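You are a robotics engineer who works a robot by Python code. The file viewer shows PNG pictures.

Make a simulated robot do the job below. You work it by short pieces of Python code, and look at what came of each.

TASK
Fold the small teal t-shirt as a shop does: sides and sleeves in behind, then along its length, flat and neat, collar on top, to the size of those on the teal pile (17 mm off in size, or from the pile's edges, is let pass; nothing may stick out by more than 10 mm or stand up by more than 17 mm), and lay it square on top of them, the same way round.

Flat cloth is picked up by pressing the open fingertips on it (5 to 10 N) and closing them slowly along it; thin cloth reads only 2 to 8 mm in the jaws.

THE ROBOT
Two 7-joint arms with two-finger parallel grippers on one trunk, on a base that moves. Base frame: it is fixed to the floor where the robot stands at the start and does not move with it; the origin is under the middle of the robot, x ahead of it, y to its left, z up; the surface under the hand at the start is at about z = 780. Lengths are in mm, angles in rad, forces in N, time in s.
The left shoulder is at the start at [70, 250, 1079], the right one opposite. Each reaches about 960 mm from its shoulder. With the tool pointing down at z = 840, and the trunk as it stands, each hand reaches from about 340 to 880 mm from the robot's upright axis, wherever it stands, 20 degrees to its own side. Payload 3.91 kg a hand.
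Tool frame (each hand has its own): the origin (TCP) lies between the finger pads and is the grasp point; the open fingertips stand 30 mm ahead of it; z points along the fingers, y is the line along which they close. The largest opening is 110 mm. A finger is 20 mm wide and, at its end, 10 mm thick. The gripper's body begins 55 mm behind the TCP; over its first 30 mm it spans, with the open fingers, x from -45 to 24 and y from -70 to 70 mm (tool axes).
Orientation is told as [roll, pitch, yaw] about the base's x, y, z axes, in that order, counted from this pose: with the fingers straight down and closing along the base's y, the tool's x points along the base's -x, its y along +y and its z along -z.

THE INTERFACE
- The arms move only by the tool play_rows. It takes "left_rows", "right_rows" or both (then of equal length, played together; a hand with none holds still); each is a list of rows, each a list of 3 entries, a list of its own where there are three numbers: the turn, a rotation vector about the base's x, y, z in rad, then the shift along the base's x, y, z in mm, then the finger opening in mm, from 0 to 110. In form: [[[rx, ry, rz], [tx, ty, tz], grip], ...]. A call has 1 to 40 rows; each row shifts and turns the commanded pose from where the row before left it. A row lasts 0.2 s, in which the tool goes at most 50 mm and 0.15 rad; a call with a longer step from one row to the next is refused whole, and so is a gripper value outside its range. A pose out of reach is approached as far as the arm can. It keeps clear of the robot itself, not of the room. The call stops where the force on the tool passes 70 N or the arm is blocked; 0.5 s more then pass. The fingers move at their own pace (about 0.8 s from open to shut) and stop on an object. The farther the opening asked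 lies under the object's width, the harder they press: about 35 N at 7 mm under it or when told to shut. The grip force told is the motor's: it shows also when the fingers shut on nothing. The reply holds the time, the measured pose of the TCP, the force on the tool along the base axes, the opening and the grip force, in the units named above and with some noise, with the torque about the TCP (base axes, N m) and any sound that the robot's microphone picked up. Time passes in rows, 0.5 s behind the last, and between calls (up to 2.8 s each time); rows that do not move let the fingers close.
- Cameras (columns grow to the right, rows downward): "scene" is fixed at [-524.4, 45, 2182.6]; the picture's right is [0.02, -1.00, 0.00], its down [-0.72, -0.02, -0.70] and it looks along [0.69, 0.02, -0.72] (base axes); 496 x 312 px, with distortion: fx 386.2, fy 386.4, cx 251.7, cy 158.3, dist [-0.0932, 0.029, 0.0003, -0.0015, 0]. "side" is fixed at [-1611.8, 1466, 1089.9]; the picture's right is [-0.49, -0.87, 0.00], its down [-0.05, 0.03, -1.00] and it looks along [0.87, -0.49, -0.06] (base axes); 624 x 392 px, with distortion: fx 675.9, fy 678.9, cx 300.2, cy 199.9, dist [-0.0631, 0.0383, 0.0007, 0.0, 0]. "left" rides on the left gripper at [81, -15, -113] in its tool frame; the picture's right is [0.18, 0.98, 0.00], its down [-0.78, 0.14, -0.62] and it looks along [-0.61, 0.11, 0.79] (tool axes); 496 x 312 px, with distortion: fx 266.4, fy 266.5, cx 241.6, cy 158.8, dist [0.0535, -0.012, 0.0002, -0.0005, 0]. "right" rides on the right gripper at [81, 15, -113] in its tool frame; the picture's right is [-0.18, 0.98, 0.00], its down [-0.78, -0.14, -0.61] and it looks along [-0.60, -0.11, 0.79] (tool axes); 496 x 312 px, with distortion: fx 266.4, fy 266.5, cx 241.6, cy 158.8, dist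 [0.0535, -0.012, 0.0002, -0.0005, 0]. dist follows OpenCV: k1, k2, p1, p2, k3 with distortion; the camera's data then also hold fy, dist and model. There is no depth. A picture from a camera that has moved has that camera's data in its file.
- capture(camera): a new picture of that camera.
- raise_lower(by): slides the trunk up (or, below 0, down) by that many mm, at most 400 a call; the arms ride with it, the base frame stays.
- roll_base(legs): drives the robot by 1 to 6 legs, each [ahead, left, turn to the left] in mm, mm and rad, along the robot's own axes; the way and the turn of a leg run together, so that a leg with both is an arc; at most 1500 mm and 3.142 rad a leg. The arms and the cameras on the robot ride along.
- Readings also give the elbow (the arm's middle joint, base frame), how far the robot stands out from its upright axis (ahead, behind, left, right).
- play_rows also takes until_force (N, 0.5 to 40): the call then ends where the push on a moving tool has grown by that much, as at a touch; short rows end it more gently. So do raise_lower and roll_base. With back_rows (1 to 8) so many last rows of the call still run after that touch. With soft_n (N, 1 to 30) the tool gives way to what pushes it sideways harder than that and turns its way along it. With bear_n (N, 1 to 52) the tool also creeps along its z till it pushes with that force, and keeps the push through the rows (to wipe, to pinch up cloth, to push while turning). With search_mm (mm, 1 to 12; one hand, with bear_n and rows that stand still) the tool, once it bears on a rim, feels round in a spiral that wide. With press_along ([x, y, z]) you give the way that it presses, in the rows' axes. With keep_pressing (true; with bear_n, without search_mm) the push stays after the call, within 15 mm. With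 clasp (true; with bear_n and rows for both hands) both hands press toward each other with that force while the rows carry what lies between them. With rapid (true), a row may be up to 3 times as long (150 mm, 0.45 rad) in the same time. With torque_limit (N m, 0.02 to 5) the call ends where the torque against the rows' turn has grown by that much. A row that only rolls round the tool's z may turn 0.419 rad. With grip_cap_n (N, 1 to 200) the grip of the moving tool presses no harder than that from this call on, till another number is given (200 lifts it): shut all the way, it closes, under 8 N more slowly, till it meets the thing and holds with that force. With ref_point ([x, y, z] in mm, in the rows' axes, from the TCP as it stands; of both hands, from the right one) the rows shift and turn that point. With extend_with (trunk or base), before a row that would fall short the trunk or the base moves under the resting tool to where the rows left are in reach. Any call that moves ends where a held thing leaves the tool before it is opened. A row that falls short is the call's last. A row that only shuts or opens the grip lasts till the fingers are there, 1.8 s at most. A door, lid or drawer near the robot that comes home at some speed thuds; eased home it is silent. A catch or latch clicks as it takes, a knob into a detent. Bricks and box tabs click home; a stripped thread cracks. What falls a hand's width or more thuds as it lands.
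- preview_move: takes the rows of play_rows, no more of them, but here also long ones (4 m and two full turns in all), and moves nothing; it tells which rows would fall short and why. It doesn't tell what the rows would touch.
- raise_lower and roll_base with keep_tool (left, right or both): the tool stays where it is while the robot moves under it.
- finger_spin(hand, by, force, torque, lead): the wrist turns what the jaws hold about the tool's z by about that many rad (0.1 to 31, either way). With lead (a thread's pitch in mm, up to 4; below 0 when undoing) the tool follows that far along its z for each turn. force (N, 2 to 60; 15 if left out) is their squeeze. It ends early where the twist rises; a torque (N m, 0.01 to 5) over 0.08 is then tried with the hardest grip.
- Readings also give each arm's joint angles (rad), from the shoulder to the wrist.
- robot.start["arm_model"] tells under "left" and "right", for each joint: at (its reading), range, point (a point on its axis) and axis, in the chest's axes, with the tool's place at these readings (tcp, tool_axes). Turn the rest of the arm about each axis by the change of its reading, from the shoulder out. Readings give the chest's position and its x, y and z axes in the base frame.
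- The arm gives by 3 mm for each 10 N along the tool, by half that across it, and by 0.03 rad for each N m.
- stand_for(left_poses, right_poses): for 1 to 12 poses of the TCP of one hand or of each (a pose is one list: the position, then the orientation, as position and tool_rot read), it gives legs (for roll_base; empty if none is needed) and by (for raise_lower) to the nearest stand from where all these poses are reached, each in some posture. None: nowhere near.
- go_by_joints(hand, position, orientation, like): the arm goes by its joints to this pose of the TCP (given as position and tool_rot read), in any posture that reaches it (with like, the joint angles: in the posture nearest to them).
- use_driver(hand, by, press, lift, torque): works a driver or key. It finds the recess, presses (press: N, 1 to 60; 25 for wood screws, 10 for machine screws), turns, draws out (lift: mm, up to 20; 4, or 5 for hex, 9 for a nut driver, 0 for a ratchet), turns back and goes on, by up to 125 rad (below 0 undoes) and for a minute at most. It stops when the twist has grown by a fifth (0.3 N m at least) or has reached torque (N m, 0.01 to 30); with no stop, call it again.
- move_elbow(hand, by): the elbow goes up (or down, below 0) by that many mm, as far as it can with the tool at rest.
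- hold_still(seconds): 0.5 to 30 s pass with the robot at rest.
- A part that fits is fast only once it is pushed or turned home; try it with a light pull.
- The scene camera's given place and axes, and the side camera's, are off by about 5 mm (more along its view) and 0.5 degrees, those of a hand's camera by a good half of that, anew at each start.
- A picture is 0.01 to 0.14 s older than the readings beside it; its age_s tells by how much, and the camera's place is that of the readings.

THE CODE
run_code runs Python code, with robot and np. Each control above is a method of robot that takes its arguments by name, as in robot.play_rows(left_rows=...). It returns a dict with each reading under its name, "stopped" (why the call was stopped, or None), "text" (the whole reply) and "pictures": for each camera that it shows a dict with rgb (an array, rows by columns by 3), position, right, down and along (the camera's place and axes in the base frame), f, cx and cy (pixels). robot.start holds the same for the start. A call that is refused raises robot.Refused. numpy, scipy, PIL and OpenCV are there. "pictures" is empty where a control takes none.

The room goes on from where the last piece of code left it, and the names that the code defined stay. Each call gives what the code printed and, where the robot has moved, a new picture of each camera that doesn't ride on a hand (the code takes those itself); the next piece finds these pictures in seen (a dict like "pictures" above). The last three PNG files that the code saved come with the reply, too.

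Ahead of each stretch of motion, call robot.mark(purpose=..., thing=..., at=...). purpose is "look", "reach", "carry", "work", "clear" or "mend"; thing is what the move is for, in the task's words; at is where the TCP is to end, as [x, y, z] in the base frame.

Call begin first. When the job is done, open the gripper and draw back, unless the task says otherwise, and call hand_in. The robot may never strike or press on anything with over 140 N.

Request:
begin()

```text
The code runs in /workdir/runs/start0.
clock: 0.0
left_position: [645.4, 289.7, 1076.5]
left_tool_rot: [-0.002, 0.003, -0.005]
left_force: [0.0, 0.0, 0.0]
left_torque: [0.0, 0.0, 0.0]
left_width: 109.9
left_finger_force: 0.0
left_joint angles: [2.04, 0.745, -1.803, 1.45, -1.243, 1.703, -2.461]
left_elbow: [346.0, 507.2, 1214.0]
right_position: [482.0, -131.2, 1077.0]
right_tool_rot: [-0.002, 0.011, 0.0]
right_force: [0.0, 0.0, 0.0]
right_torque: [0.0, 0.0, 0.0]
right_width: 109.9
right_finger_force: 0.1
right_joint angles: [2.016, 0.663, -1.583, 1.948, -1.14, 1.686, -1.834]
right_elbow: [365.9, -481.0, 1220.0]
trunk travel left (down, up): [-514.0, 426.0]
robot x, y, heading: [-1.0, 3.7, -0.001]
stands out: [700.0, 290.0, 590.0, 550.0]
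chest position: [4.4, 0.3, 1078.9]
chest axes: [[1.0, 0.0, -0.004], [0.0, 1.0, -0.0004], [0.004, 0.0004, 1.0]]
at 0 s; pictures: scene, side
```

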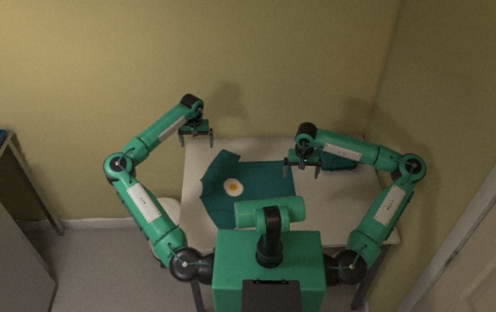

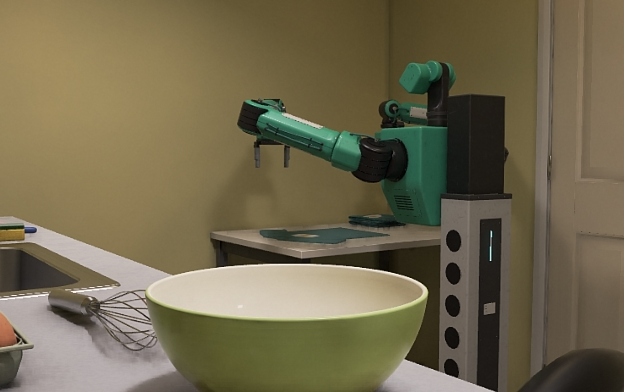

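```python
import cv2, json
from PIL import Image
def save(img,name,s=2):
    im=Image.fromarray(np.asarray(img).astype(np.uint8))
    im=im.resize((int(im.width*s),int(im.height*s)),Image.LANCZOS); im.save(name)
print(robot.start.keys())
P={}
for c in ['left','right','scene','side']:
    r=robot.capture(camera=c)
    P[c]=r['pictures'][c]
    print(c,{k:v for k,v in P[c].items() if k!='rgb'})
save(P['left']['rgb'],'l.png',2.5);save(P['right']['rgb'],'r.png',2.5)
save(P['scene']['rgb'][100:280,150:420],'s.png',5)
print(robot.start['arm_model'])
```

```text
dict_keys(['stopped', 'text', 'clock', 'left_position', 'left_tool_rot', 'left_force', 'left_torque', 'left_width', 'left_finger_force', 'left_joint angles', 'left_elbow', 'right_position', 'right_tool_rot', 'right_force', 'right_torque', 'right_width', 'right_finger_force', 'right_joint angles', 'right_elbow', 'trunk travel left (down, up)', 'robot x, y, heading', 'stands out', 'chest position', 'chest axes', 'pictures', 'arm_model'])
left {'position': array([ 564.4,  276.3, 1188.9]), 'right': array([-1.715e-01,  9.852e-01,  5.000e-04]), 'down': array([0.7791, 0.1353, 0.6123]), 'along': array([ 0.603 ,  0.1054, -0.7907]), 'f': 266.4, 'cx': 241.6, 'cy': 158.8, 'fy': 266.5, 'dist': array([ 0.0535, -0.012 ,  0.0002, -0.0005,  0.    ]), 'model': 'radial', 'age_s': 0.024}
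right {'position': array([ 402.6, -117.1, 1190.8]), 'right': array([ 0.1796,  0.9838, -0.0018]), 'down': array([ 0.7828, -0.1418,  0.6059]), 'along': array([ 0.5957, -0.1103, -0.7956]), 'f': 266.4, 'cx': 241.6, 'cy': 158.8, 'fy': 266.5, 'dist': array([ 0.0535, -0.012 ,  0.0002, -0.0005,  0.    ]), 'model': 'radial', 'age_s': 0.043}
scene {'position': array([-524.4,   45. , 2182.6]), 'right': array([ 0.0241, -0.9997,  0.    ]), 'down': array([-0.7186, -0.0174, -0.6952]), 'along': array([ 0.695 ,  0.0168, -0.7189]), 'f': 386.2, 'cx': 251.7, 'cy': 158.3, 'fy': 386.4, 'dist': array([-0.0932,  0.029 ,  0.0003, -0.0015,  0.    ]), 'model': 'radial', 'age_s': 0.075}
side {'position': array([-1611.8,  1466. ,  1089.9]), 'right': array([-0.4926, -0.8703,  0.    ]), 'down': array([-0.0523,  0.0296, -0.9982]), 'along': array([ 0.8687, -0.4917, -0.0601]), 'f': 675.9, 'cx': 300.2, 'cy': 199.9, 'fy': 678.9, 'dist': array([-0.0631,  0.0383,  0.0007,  0.    ,  0.    ]), 'model': 'radial', 'age_s': 0.095}
{'left': {'at': [2.04012, 0.7456, -1.80258, 1.45037, -1.24285, 1.70257, -2.46039], 'range': [[-1.15192, 2.96706], [-0.40143, 2.56563], [-2.56563, 2.56563], [0.03491, 2.51327], [-2.86234, 2.86234], [-2.00713, 2.00713], [-3.00197, 3.00197]], 'point': [[65.7, 174.0, 0.7], [65.7, 249.6, 0.7], [144.1, 331.0, 40.9], [341.1, 506.6, 136.7], [443.1, 447.4, 159.2], [635.8, 289.3, 193.4], [636.0, 289.2, 138.4]], 'axis': [[0.0, -1.0, -0.0004], [-0.4559, -0.0003, 0.89], [-0.6539, -0.6783, -0.3352], [0.305, 0.1691, -0.9372], [-0.7659, 0.6285, -0.1359], [0.6341, 0.7732, 0.0022], [-0.0048, 0.0012, 1.0]], 'slides': [False, False, False, False, False, False, False], 'tcp': [636.7, 289.0, 3.4], 'tool_axes': [[-1.0, 0.0057, -0.0049], [0.0058, 1.0, -0.0011], [0.0048, -0.0012, -1.0]]}, 'right': {'at': [2.01533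, 0.66375, -1.58232, 1.94796, -1.14022, 1.68581, -1.83382], 'range': [[-1.15192, 2.96706], [-0.40143, 2.56563], [-2.56563, 2.56563], [0.03491, 2.51327], [-2.86234, 2.86234], [-2.00713, 2.00713], [-3.00197, 3.00197]], 'point': [[65.7, -174.8, 0.5], [65.7, -250.4, 0.5], [150.8, -324.3, 41.5], [360.8, -481.1, 142.2], [408.8, -373.2, 163.8], [474.0, -131.9, 192.3], [473.9, -131.9, 137.3]], 'axis': [[0.0, -1.0, -0.0004], [0.4336, 0.0003, -0.9011], [0.7098, -0.6161, 0.3413], [-0.4272, 0.0087, 0.9041], [0.2592, 0.9591, 0.1133], [-0.9654, 0.2606, 0.003], [-0.0033, -0.0006, -1.0]], 'slides': [False, False, False, False, False, False, False], 'tcp': [473.4, -132.0, 2.3], 'tool_axes': [[-1.0, 0.0006, 0.0033], [0.0006, 1.0, -0.0006], [-0.0033, -0.0006, -1.0]]}}
at 0 s; pictures: l.png, r.png, s.png
```

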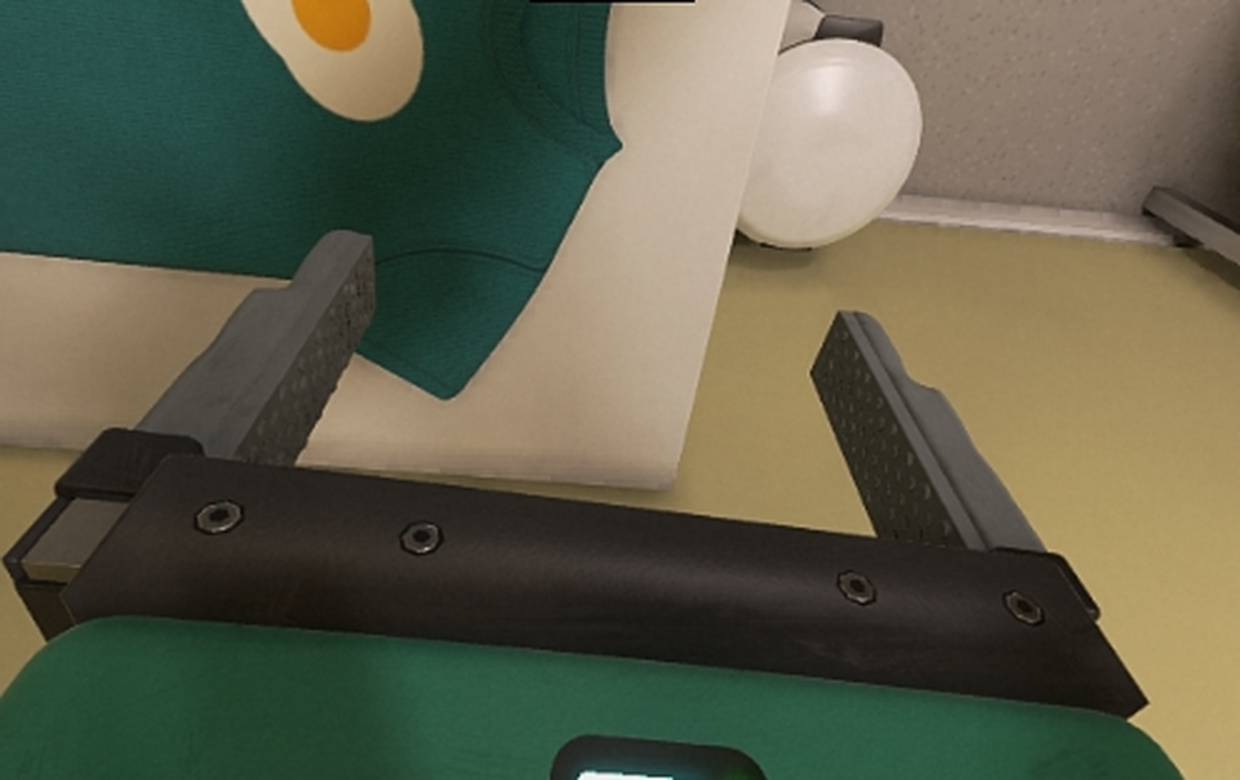

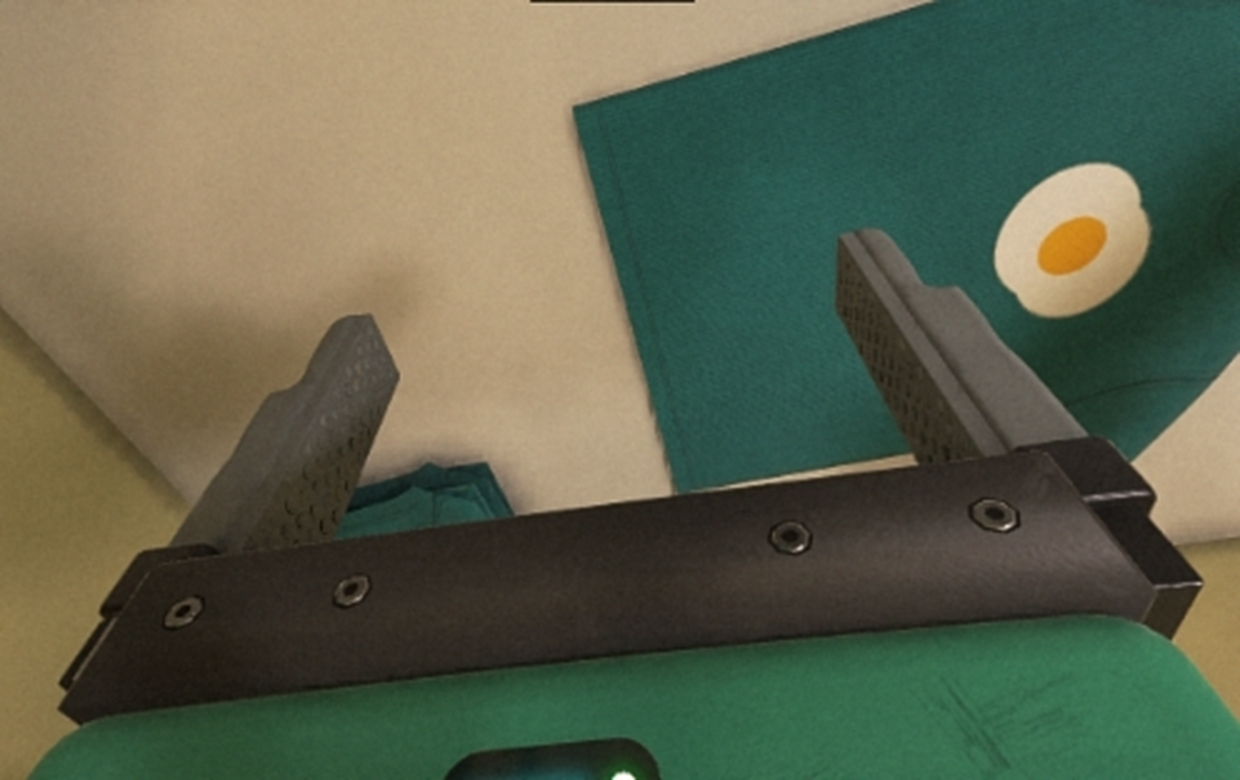

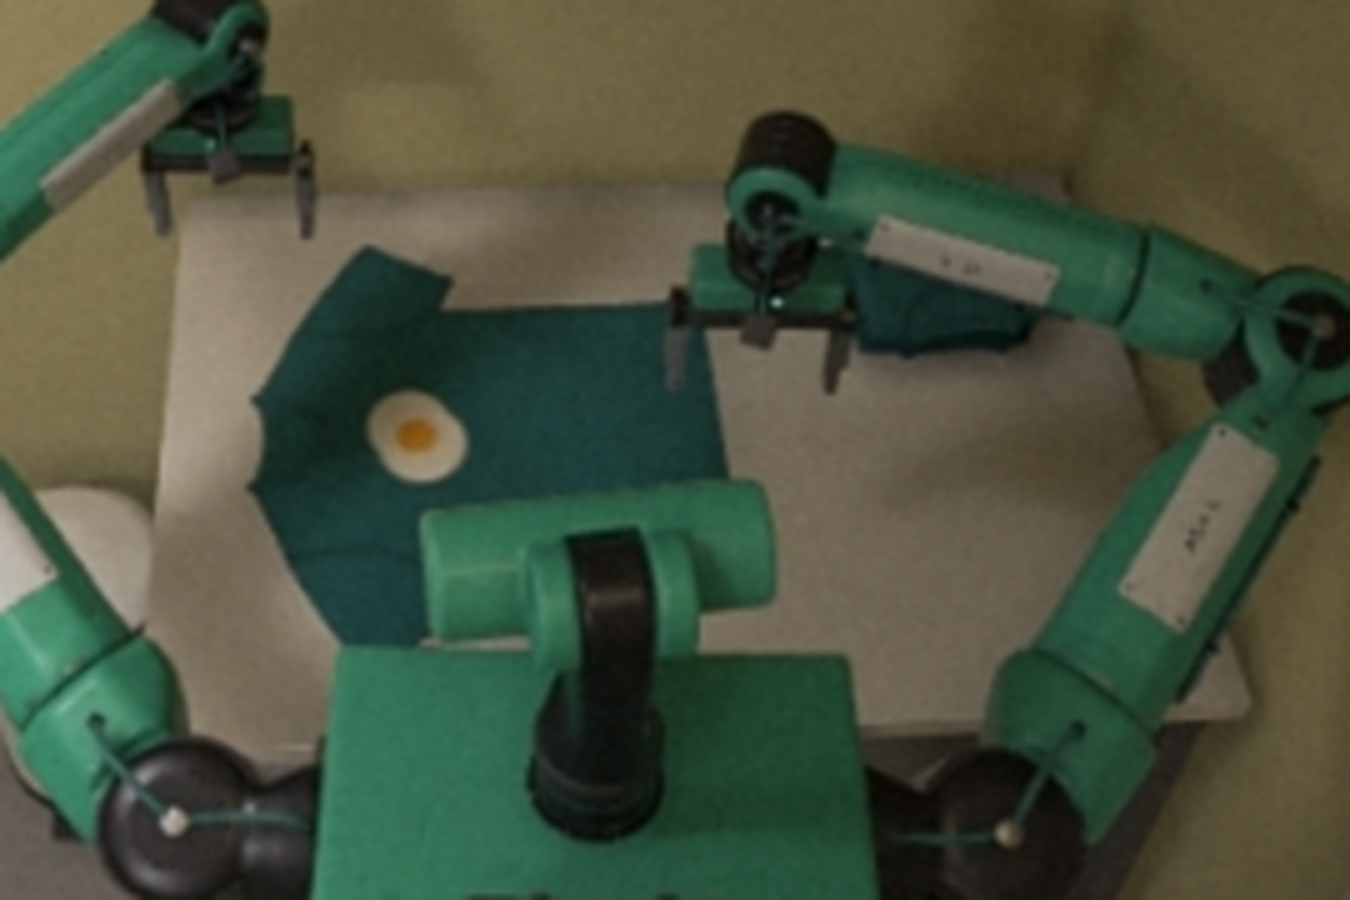

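```python
def proj(p,X):
    X=np.asarray(X,float); d=X-p['position']
    x=d@p['right']; y=d@p['down']; z=d@p['along']
    zz=np.where(z>1,z,np.nan)
    x=x/zz;y=y/zz;k1,k2,p1,p2,k3=p['dist'];r2=x*x+y*y
    s=1+k1*r2+k2*r2*r2+k3*r2**3
    xd=x*s+2*p1*x*y+p2*(r2+2*x*x); yd=y*s+p1*(r2+2*y*y)+2*p2*x*y
    u=p['f']*xd+p['cx']; v=p.get('fy',p['f'])*yd+p['cy']
    bad=r2>2.5
    return np.stack([np.where(bad,np.nan,u),np.where(bad,np.nan,v)],-1)
def ray(p,u,v):
    K=np.array([[p['f'],0,p['cx']],[0,p.get('fy',p['f']),p['cy']],[0,0,1]])
    q=cv2.undistortPointsIter(np.array([[[u,v]]],float),K,np.array(p['dist'],float),None,None,(3,100,1e-9))[0,0]
    d=q[0]*p['right']+q[1]*p['down']+p['along']; return d/np.linalg.norm(d)
def hit(p,u,v,z=780):
    d=ray(p,u,v); return p['position']+d*(z-p['position'][2])/d[2]
def tri(obs):
    A=np.zeros((3,3));b=np.zeros(3)
    for p,u,v in obs:
        d=ray(p,u,v);M=np.eye(3)-np.outer(d,d);A+=M;b+=M@p['position']
    X=np.linalg.solve(A,b)
    return X,[np.round(proj(p,X)-[u,v],1) for p,u,v in obs]
def top(p,z=780,xr=(150,850),yr=(-600,400),s=1.3,grid=50,name=None,gain=1.0):
    xs=np.arange(xr[1],xr[0],-1/s); ys=np.arange(yr[1],yr[0],-1/s)
    X,Y=np.meshgrid(xs,ys,indexing='ij')
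    uv=np.nan_to_num(proj(p,np.stack([X,Y,np.full_like(X,z)],-1)),nan=-10).astype(np.float32)
    im=cv2.remap(np.ascontiguousarray(p['rgb']),uv[...,0],uv[...,1],cv2.INTER_CUBIC)
    im=np.clip(im.astype(float)*gain,0,255).astype(np.uint8)
    if grid:
        ov=im.copy()
        for x in range(int(np.ceil(xr[0]/grid))*grid,int(xr[1])+1,grid):
            r=int(round((xr[1]-x)*s)); cv2.line(ov,(0,r),(im.shape[1],r),(255,255,0),1); cv2.putText(im,str(x),(2,r-2),0,0.4,(255,255,255),1);cv2.putText(ov,str(x),(2,r-2),0,0.4,(255,255,255),1)
        for y in range(int(np.ceil(yr[0]/grid))*grid,int(yr[1])+1,grid):
            c=int(round((yr[1]-y)*s)); cv2.line(ov,(c,0),(c,im.shape[0]),(255,255,0),1); cv2.putText(im,str(y),(c+2,12),0,0.4,(255,255,255),1);cv2.putText(ov,str(y),(c+2,12),0,0.4,(255,255,255),1)
        im=cv2.addWeighted(im,0.75,ov,0.25,0)
    if name: Image.fromarray(im).save(name)
    return im
top(P['scene'],name='a.png',gain=1.6);top(P['left'],name='b.png');top(P['right'],name='c.png')
```

```text
at 0 s; pictures: a.png, b.png, c.png
```

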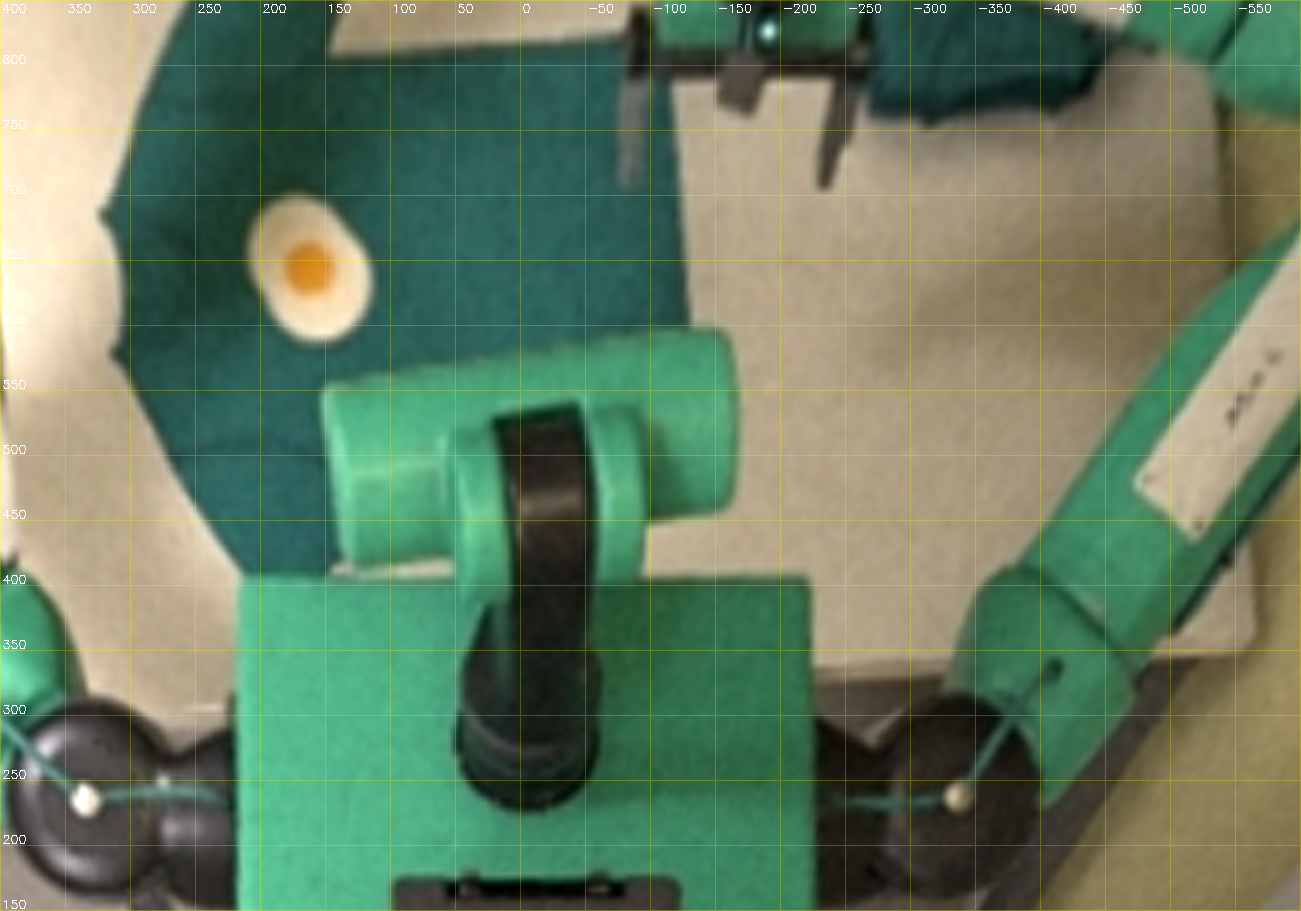

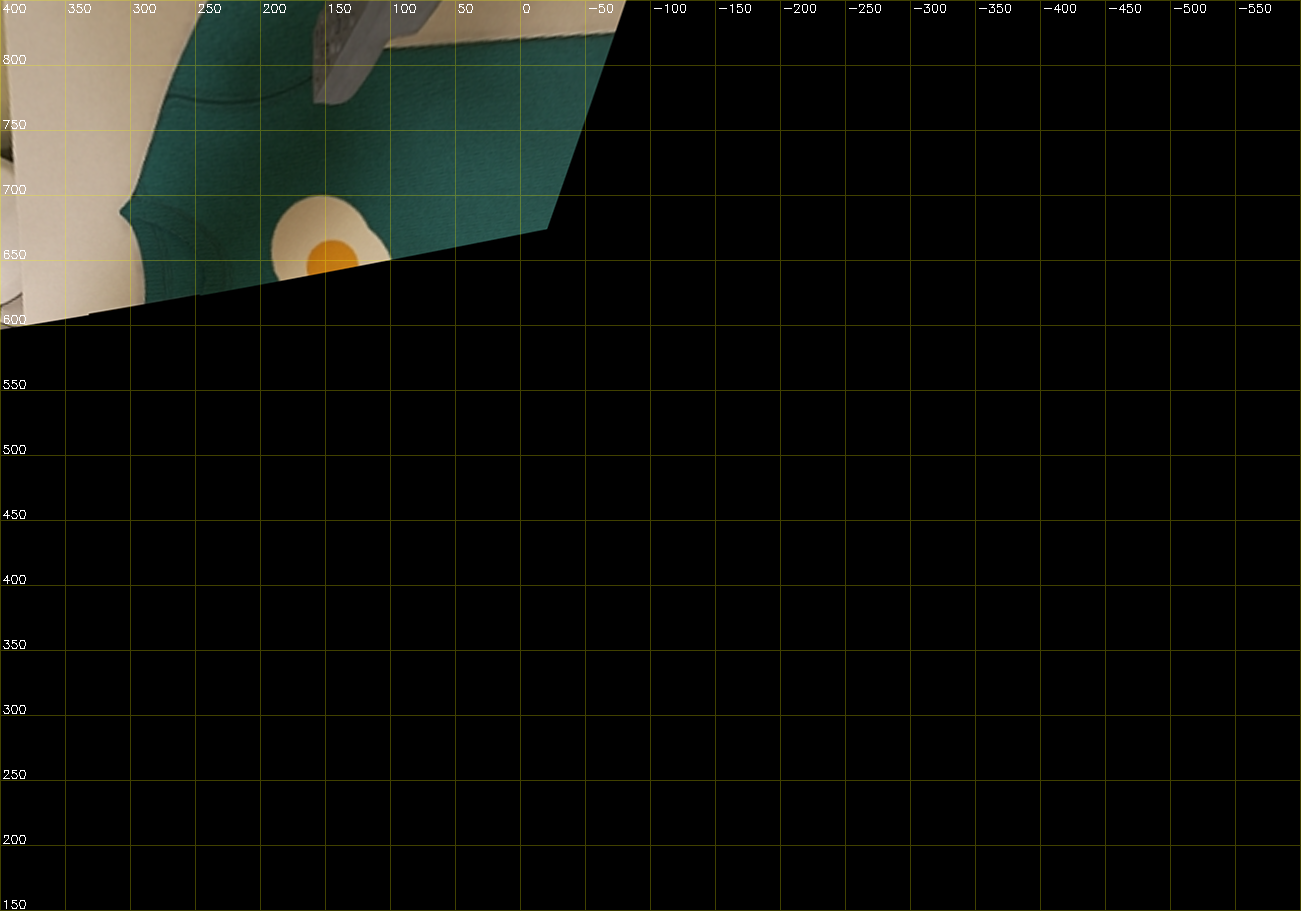

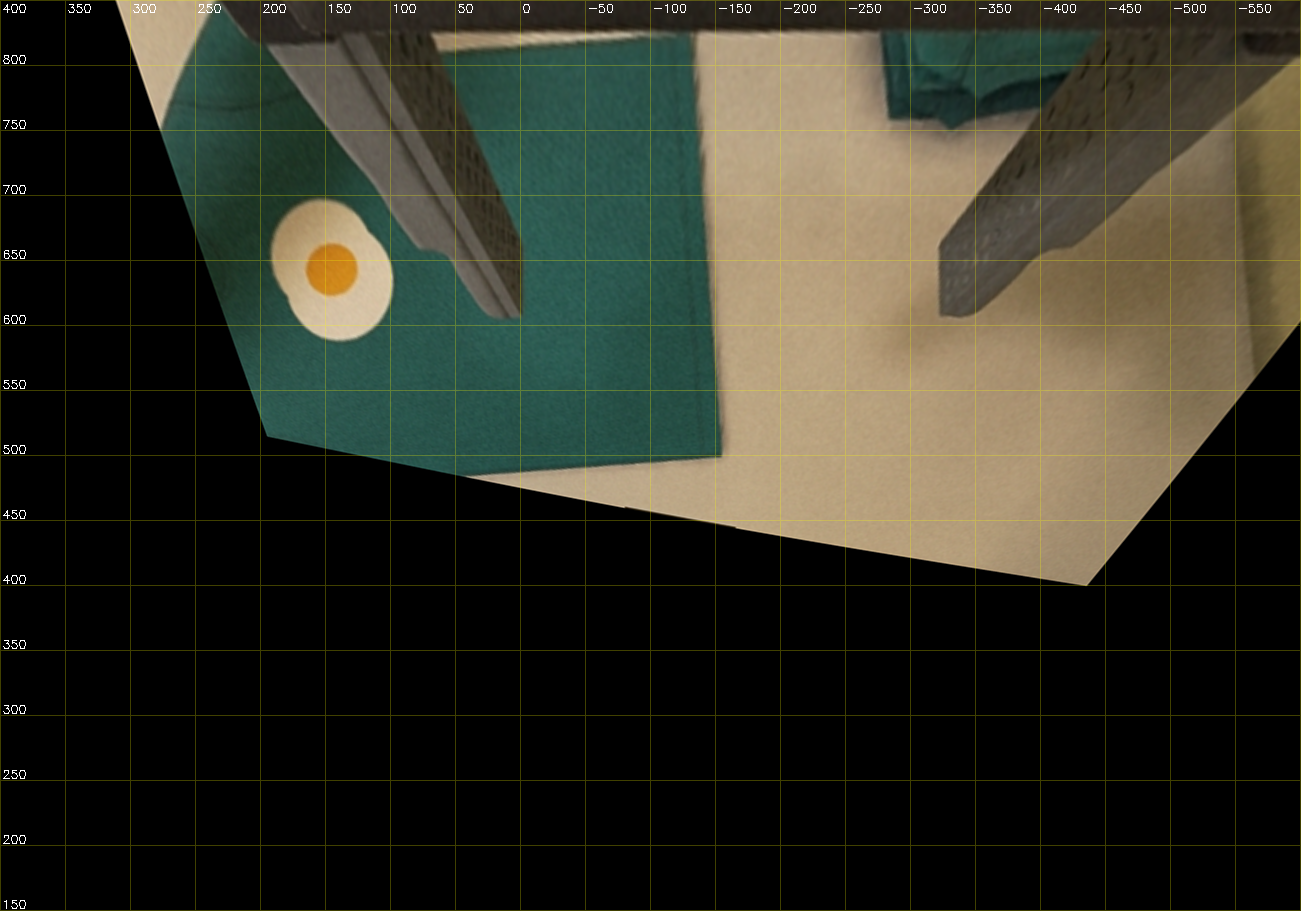

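```python
top(P['scene'],xr=(280,1080),yr=(-600,450),s=1.2,name='a.png',gain=1.6);top(P['left'],xr=(280,1080),yr=(-600,450),s=1.2,name='b.png')
# average several side pictures
acc=np.mean([robot.capture(camera='side')['pictures']['side']['rgb'].astype(float) for i in range(8)],0)
save(np.clip(acc[190:270,200:450]*1.5,0,255),'c.png',6)
```

```text
at 0 s; pictures: a.png, b.png, c.png
```

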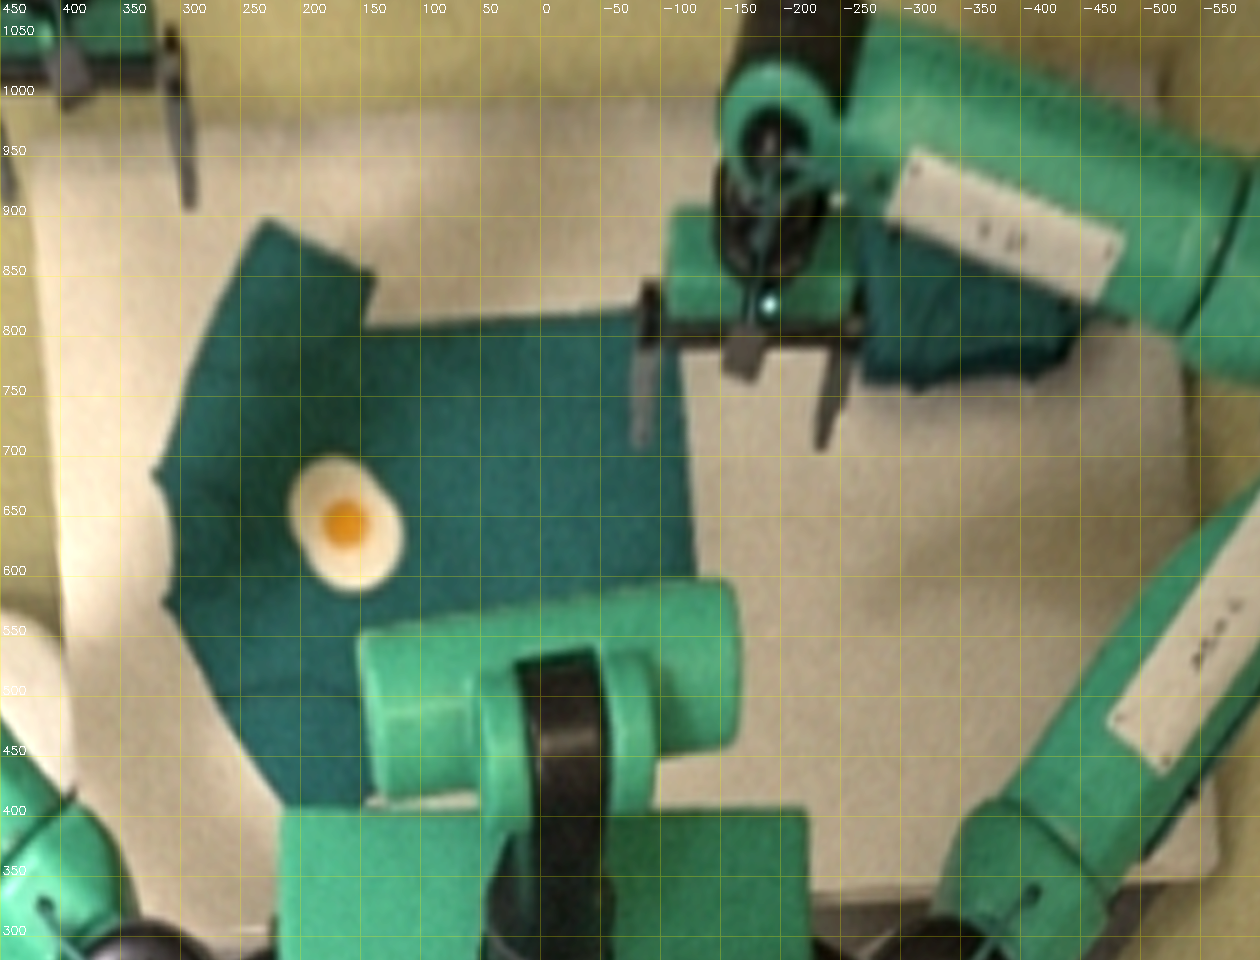

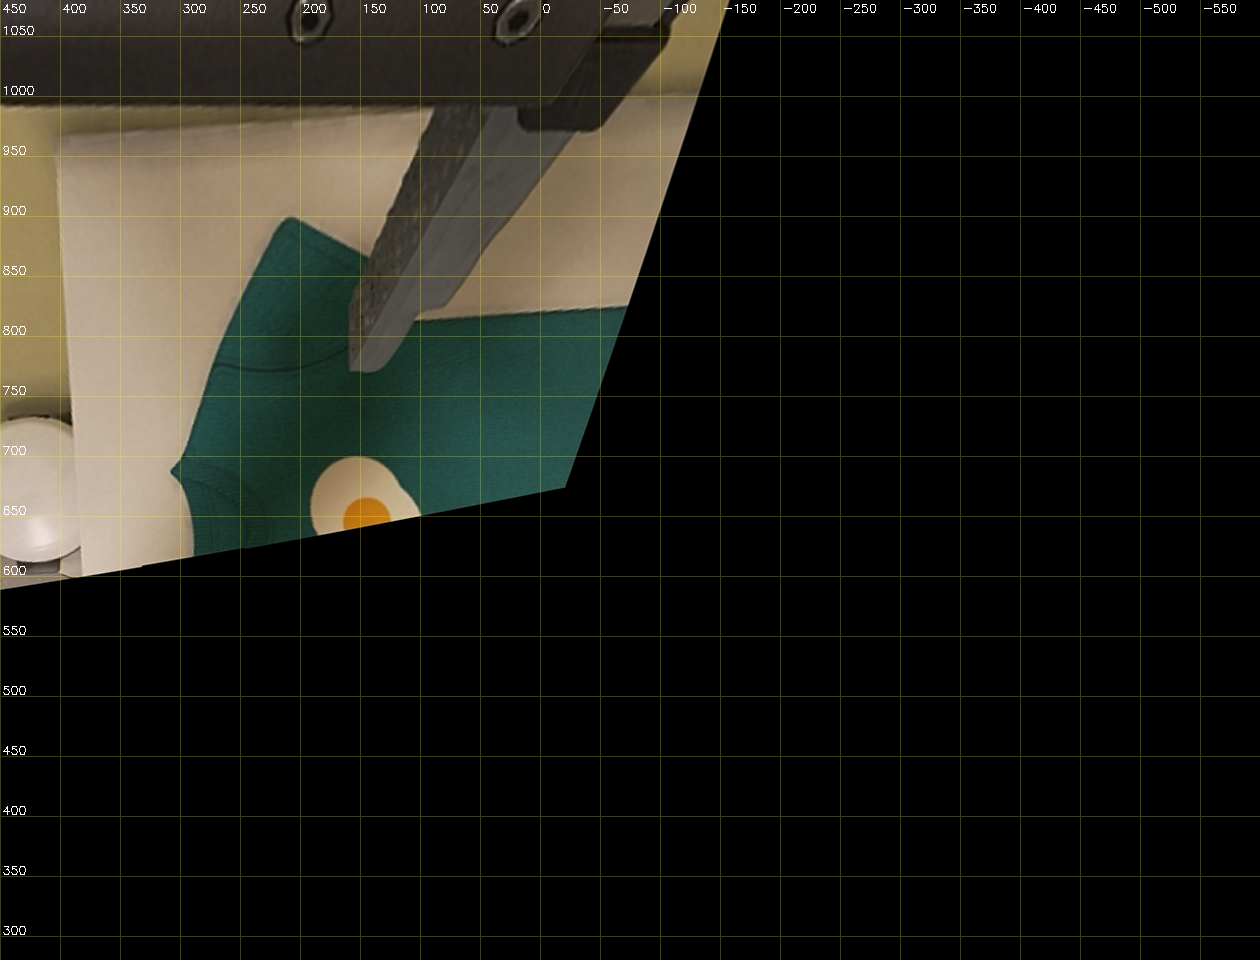

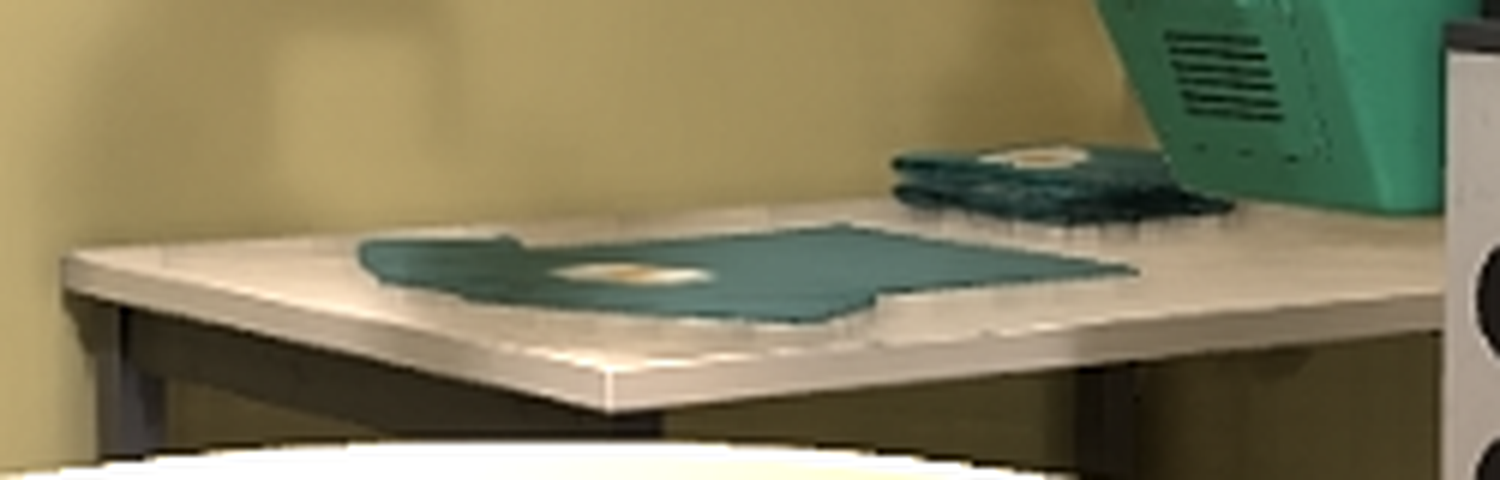

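```python
def avg(cam,n=6):
    ps=[robot.capture(camera=cam)['pictures'][cam] for i in range(n)]
    p=dict(ps[-1]); p['rgb']=np.mean([q['rgb'].astype(float) for q in ps],0).round().astype(np.uint8); return p
P0={c:avg(c) for c in ['left','right','scene','side']}
top(P0['left'],z=782,xr=(600,950),yr=(50,350),s=3,grid=25,name='a.png',gain=1.4)
top(P0['right'],z=782,xr=(450,850),yr=(-200,250),s=2.6,grid=25,name='b.png',gain=1.4)
top(P0['scene'],z=782,xr=(350,950),yr=(-200,400),s=2,grid=25,name='c.png',gain=1.8)
```

```text
at 0 s; pictures: a.png, b.png, c.png
```

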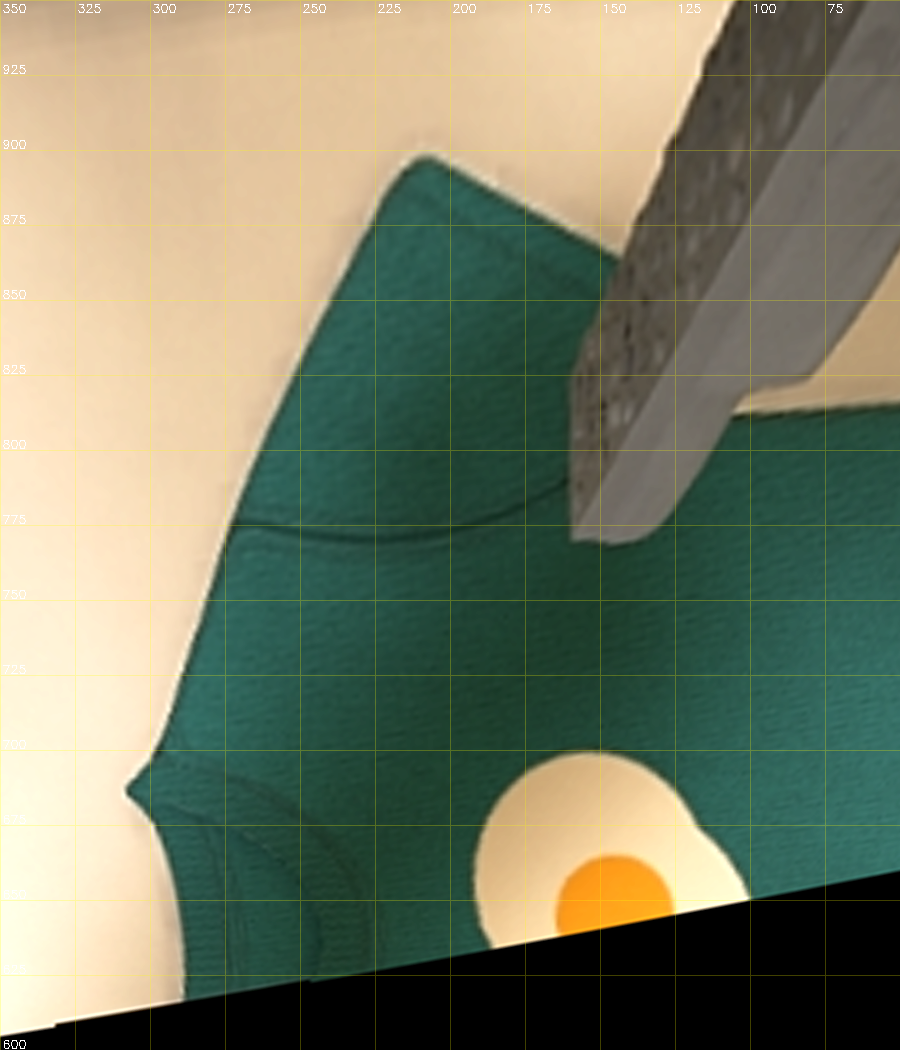

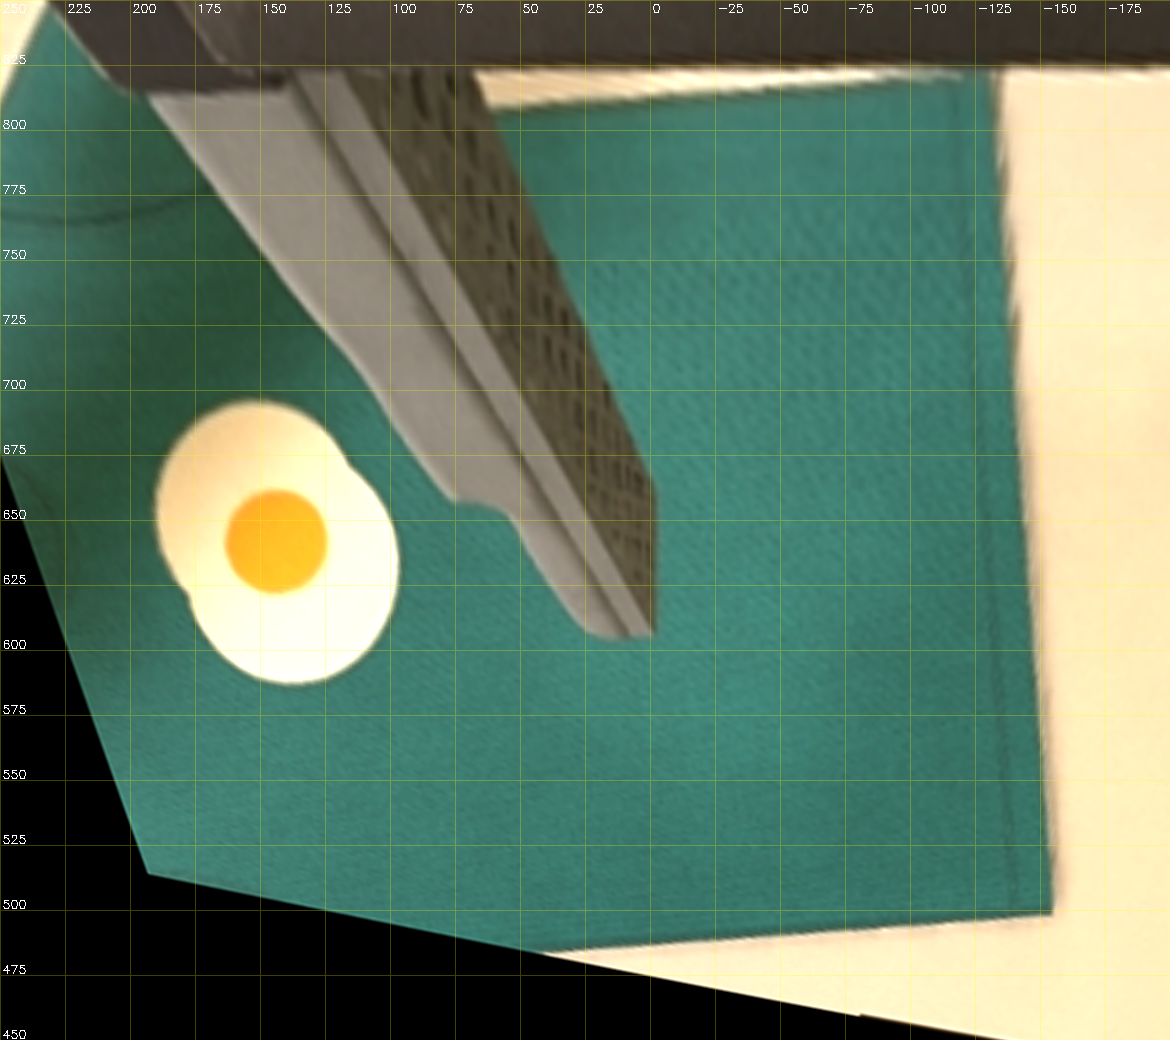

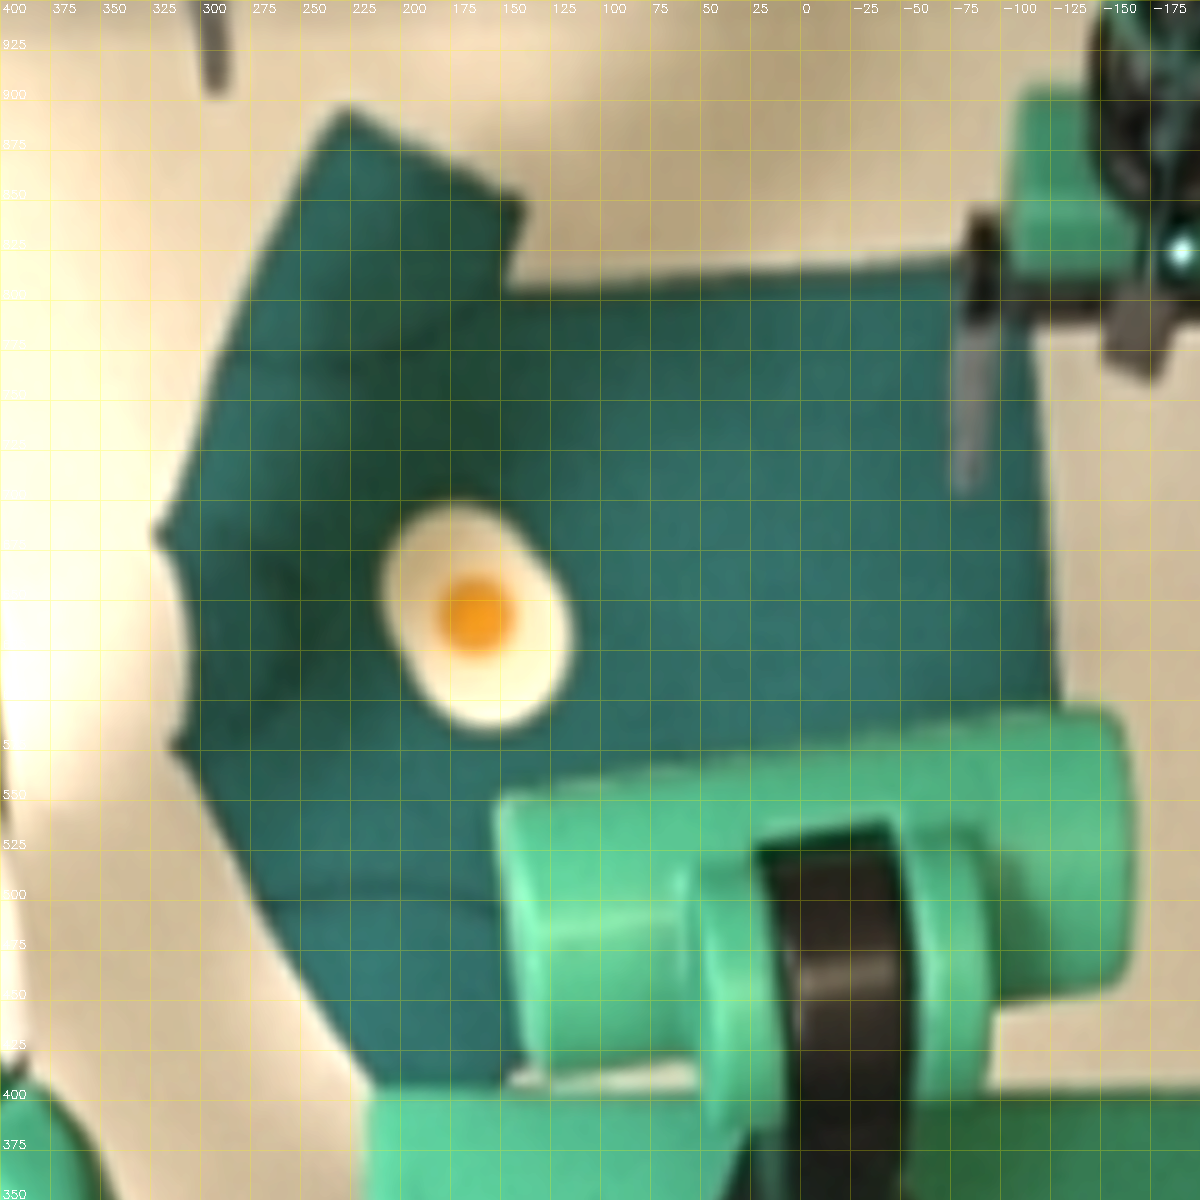

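```python
from scipy.spatial.transform import Rotation as Rot, Slerp
from scipy.interpolate import PchipInterpolator
D=np.deg2rad
# scene camera correction (small turn so that the print agrees with the hand cameras)
def _corr():
    p=P0['scene']; a=np.array([642,162.5,782])-p['position']; b=np.array([643,144.5,782])-p['position']
    a/=np.linalg.norm(a);b/=np.linalg.norm(b); return Rot.from_rotvec(np.cross(a,b))
SC=_corr()
def fixs(p):
    q=dict(p)
    for k in ['right','down','along']: q[k]=SC.apply(p[k])
    return q
ST=dict(robot.start)
def upd(r):
    global ST
    ST={**ST,**{k:v for k,v in r.items() if k!='pictures'}}; return r
def cur(h): return np.array(ST[h+'_position'],float),Rot.from_euler('xyz',ST[h+'_tool_rot'])
def RZ(d): return Rot.from_euler('z',d,degrees=True)
def RA(ax,d): ax=np.array(ax,float); return Rot.from_rotvec(ax/np.linalg.norm(ax)*D(d))
def zdir(R): return R.apply([0,0,-1.])
def tcp_of(tip,R): return np.array(tip,float)-30*zdir(R)
def tip_of(h): p,R=cur(h); return p+30*zdir(R)
def rows_from(h,seq,start=None):
    p,R=start or cur(h); out=[]
    for q,S,g in seq:
        out.append([(S*R.inv()).as_rotvec().tolist(),(np.array(q,float)-p).tolist(),float(g)]); p,R=np.array(q,float),S
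    return out
def brief(r):
    print('stopped:',r['stopped'],'clock',r.get('clock'))
    for h in ['left','right']:
        if h+'_position' in r: print(h,r[h+'_position'],np.round(np.rad2deg(r[h+'_tool_rot']),1),'F',r[h+'_force'],'w',r[h+'_width'],'gf',r[h+'_finger_force'])
H0=np.array([660.,-143.5]); A0=np.array([.998,.066]); B0=np.array([-.066,.998])
def sp(a,b,z,H=H0,A=A0,B=B0): return np.array([*(H+a*A+b*B),z])
def test(psi,C):
    A=RZ(psi).apply([1,0,0])[:2];B=RZ(psi).apply([0,1,0])[:2];H=np.array(C)-224*B
    f=lambda a,b,z: sp(a,b,z,H,A,B)
    L=[(sp(-220,329,812),RZ(94),36),(f(-270,329,1280),RZ(90+psi),0),(f(202,329,830),RZ(90+psi),0),(f(-30,329,830),RZ(90+psi),0),(f(-220,329,812),RZ(90+psi),36),(f(60,329,830),RZ(90+psi),36)]
    R=[(sp(-132,16,812),RZ(-86),36),(f(-270,16,1192),RZ(-90+psi),0),(f(114,16,830),RZ(-90+psi),0),(f(60,16,830),RZ(-90+psi),0),(f(-132,16,812),RZ(-90+psi),36),(f(-40,16,830),RZ(-90+psi),36)]
    print(psi,C); print(robot.preview_move(left_rows=rows_from('left',L),right_rows=rows_from('right',R))['text'])
    B3=[*B,0]
    for t in (15,25):
        RL=RA(B3,-t)*RZ(psi); RR=RA(B3,t)*RZ(psi-179)
        L=[(f(-220,329,950),RZ(90+psi),36),(tcp_of(f(-60,390,785),RL),RL,36),(tcp_of(f(-60,224,950),RL),RL,0),(tcp_of(f(-60,50,795),RL),RL,0)]
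        R=[(f(0,16,950),RZ(-90+psi),36),(tcp_of(f(60,390,785),RR),RR,36),(tcp_of(f(60,224,950),RR),RR,0),(tcp_of(f(60,50,795),RR),RR,0)]
        print(' tilt',t,robot.preview_move(left_rows=rows_from('left',L),right_rows=rows_from('right',R))['text'])
test(0,(650,70));test(-20,(640,60))
```

```text
0 (650, 70)
left hand would fall short: row 3 (row 3: joint 4 at its end (1 is at the shoulder); short by 20.0 mm and 0.0 rad; another posture of the arm reaches the last pose; with extend_with the robot looks for a place from which the rows are in reach)
 tilt 15 right hand would fall short: row 2, 3 (row 2: joint 2 at its end (1 is at the shoulder); short by 116.0 mm and 0.454 rad; another posture of the arm reaches the last pose; with extend_with the robot looks for a place from which the rows are in reach)
 tilt 25 left hand would fall short: row 3, 4 (row 3: the arm would meet the other arm; short by 31.0 mm and 0.0 rad; another posture of the arm reaches the last pose; with extend_with the robot looks for a place from which the rows are in reach)
right hand would fall short: row 2, 3, 4 (row 2: joint 2 at its end (1 is at the shoulder); short by 147.0 mm and 0.576 rad; another posture of the arm reaches the last pose; with extend_with the robot looks for a place from which the rows are in reach)
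-20 (640, 60)
left hand would fall short: row 3 (row 3: the arm is stretched; short by 56.0 mm and 0.0 rad; another posture of the arm reaches the last pose; with extend_with the robot looks for a place from which the rows are in reach)
 tilt 15 right hand would fall short: row 2, 3 (row 2: joint 2 at its end (1 is at the shoulder); short by 98.0 mm and 0.367 rad; another posture of the arm reaches the last pose; with extend_with the robot looks for a place from which the rows are in reach)
 tilt 25 right hand would fall short: row 2, 3 (row 2: joint 2 at its end (1 is at the shoulder); short by 124.0 mm and 0.489 rad; another posture of the arm reaches the last pose; with extend_with the robot looks for a place from which the rows are in reach)
at 0 s; pictures: scene, side
```

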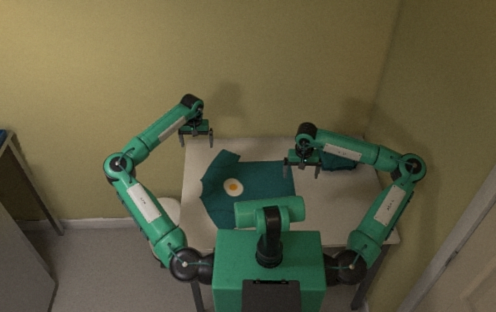

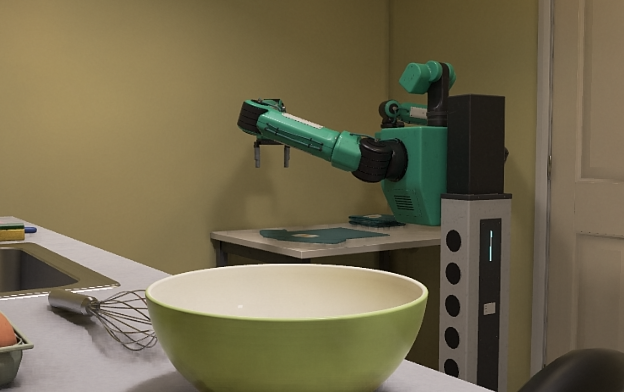

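```python
def short(t):
    import re
    return re.sub(r'; another posture.*?\)|; with extend_with.*?\)',')',t).replace('\n',' | ')
def test(psi,C,ts=(15,25)):
    A=RZ(psi).apply([1,0,0])[:2];B=RZ(psi).apply([0,1,0])[:2];H=np.array(C)-224*B
    f=lambda a,b,z: sp(a,b,z,H,A,B)
    L=[(sp(-220,329,812),RZ(94),36),(f(-270,329,1280),RZ(90+psi),0),(f(202,329,830),RZ(90+psi),0),(f(-30,329,830),RZ(90+psi),0),(f(-220,329,812),RZ(90+psi),36),(f(60,329,830),RZ(90+psi),36)]
    R=[(sp(-132,16,812),RZ(-86),36),(f(-270,16,1192),RZ(-90+psi),0),(f(114,16,830),RZ(-90+psi),0),(f(60,16,830),RZ(-90+psi),0),(f(-132,16,812),RZ(-90+psi),36),(f(-40,16,830),RZ(-90+psi),36)]
    print(psi,C,short(robot.preview_move(left_rows=rows_from('left',L),right_rows=rows_from('right',R))['text']))
    B3=[*B,0]
    for t in ts:
        RL=RA(B3,-t)*RZ(psi); RR=RA(B3,t)*RZ(psi-179)
        L=[(f(-220,329,950),RZ(90+psi),36),(tcp_of(f(-60,390,785),RL),RL,36),(tcp_of(f(-60,224,950),RL),RL,0),(tcp_of(f(-60,50,795),RL),RL,0)]
        R=[(f(0,16,950),RZ(-90+psi),36),(tcp_of(f(60,390,785),RR),RR,36),(tcp_of(f(60,224,950),RR),RR,0),(tcp_of(f(60,50,795),RR),RR,0)]
        print('   tilt',t,short(robot.preview_move(left_rows=rows_from('left',L),right_rows=rows_from('right',R))['text']))
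for psi,C in [(0,(620,0)),(-15,(600,0)),(-30,(590,0)),(-45,(560,0))]: test(psi,C,(5,15))
```

```text
0 (620, 0) every row is in reach
   tilt 5 every row is in reach
   tilt 15 right hand would fall short: row 2 (row 2: joint 2 at its end (1 is at the shoulder); short by 29.0 mm and 0.105 rad)
-15 (600, 0) left hand would fall short: row 3 (row 3: the arm is stretched; short by 11.0 mm and 0.0 rad)
   tilt 5 every row is in reach
   tilt 15 right hand would fall short: row 2 (row 2: joint 2 at its end (1 is at the shoulder); short by 21.0 mm and 0.087 rad)
-30 (590, 0) left hand would fall short: row 3 (row 3: the arm is stretched; short by 28.0 mm and 0.0 rad)
   tilt 5 every row is in reach
   tilt 15 right hand would fall short: row 2 (row 2: the arm is stretched; short by 14.0 mm and 0.052 rad)
-45 (560, 0) left hand would fall short: row 3 (row 3: joint 2, 4 at its end (1 is at the shoulder); short by 8.0 mm and 0.0 rad)
   tilt 5 every row is in reach
   tilt 15 every row is in reach
at 0 s; pictures: scene, side
```

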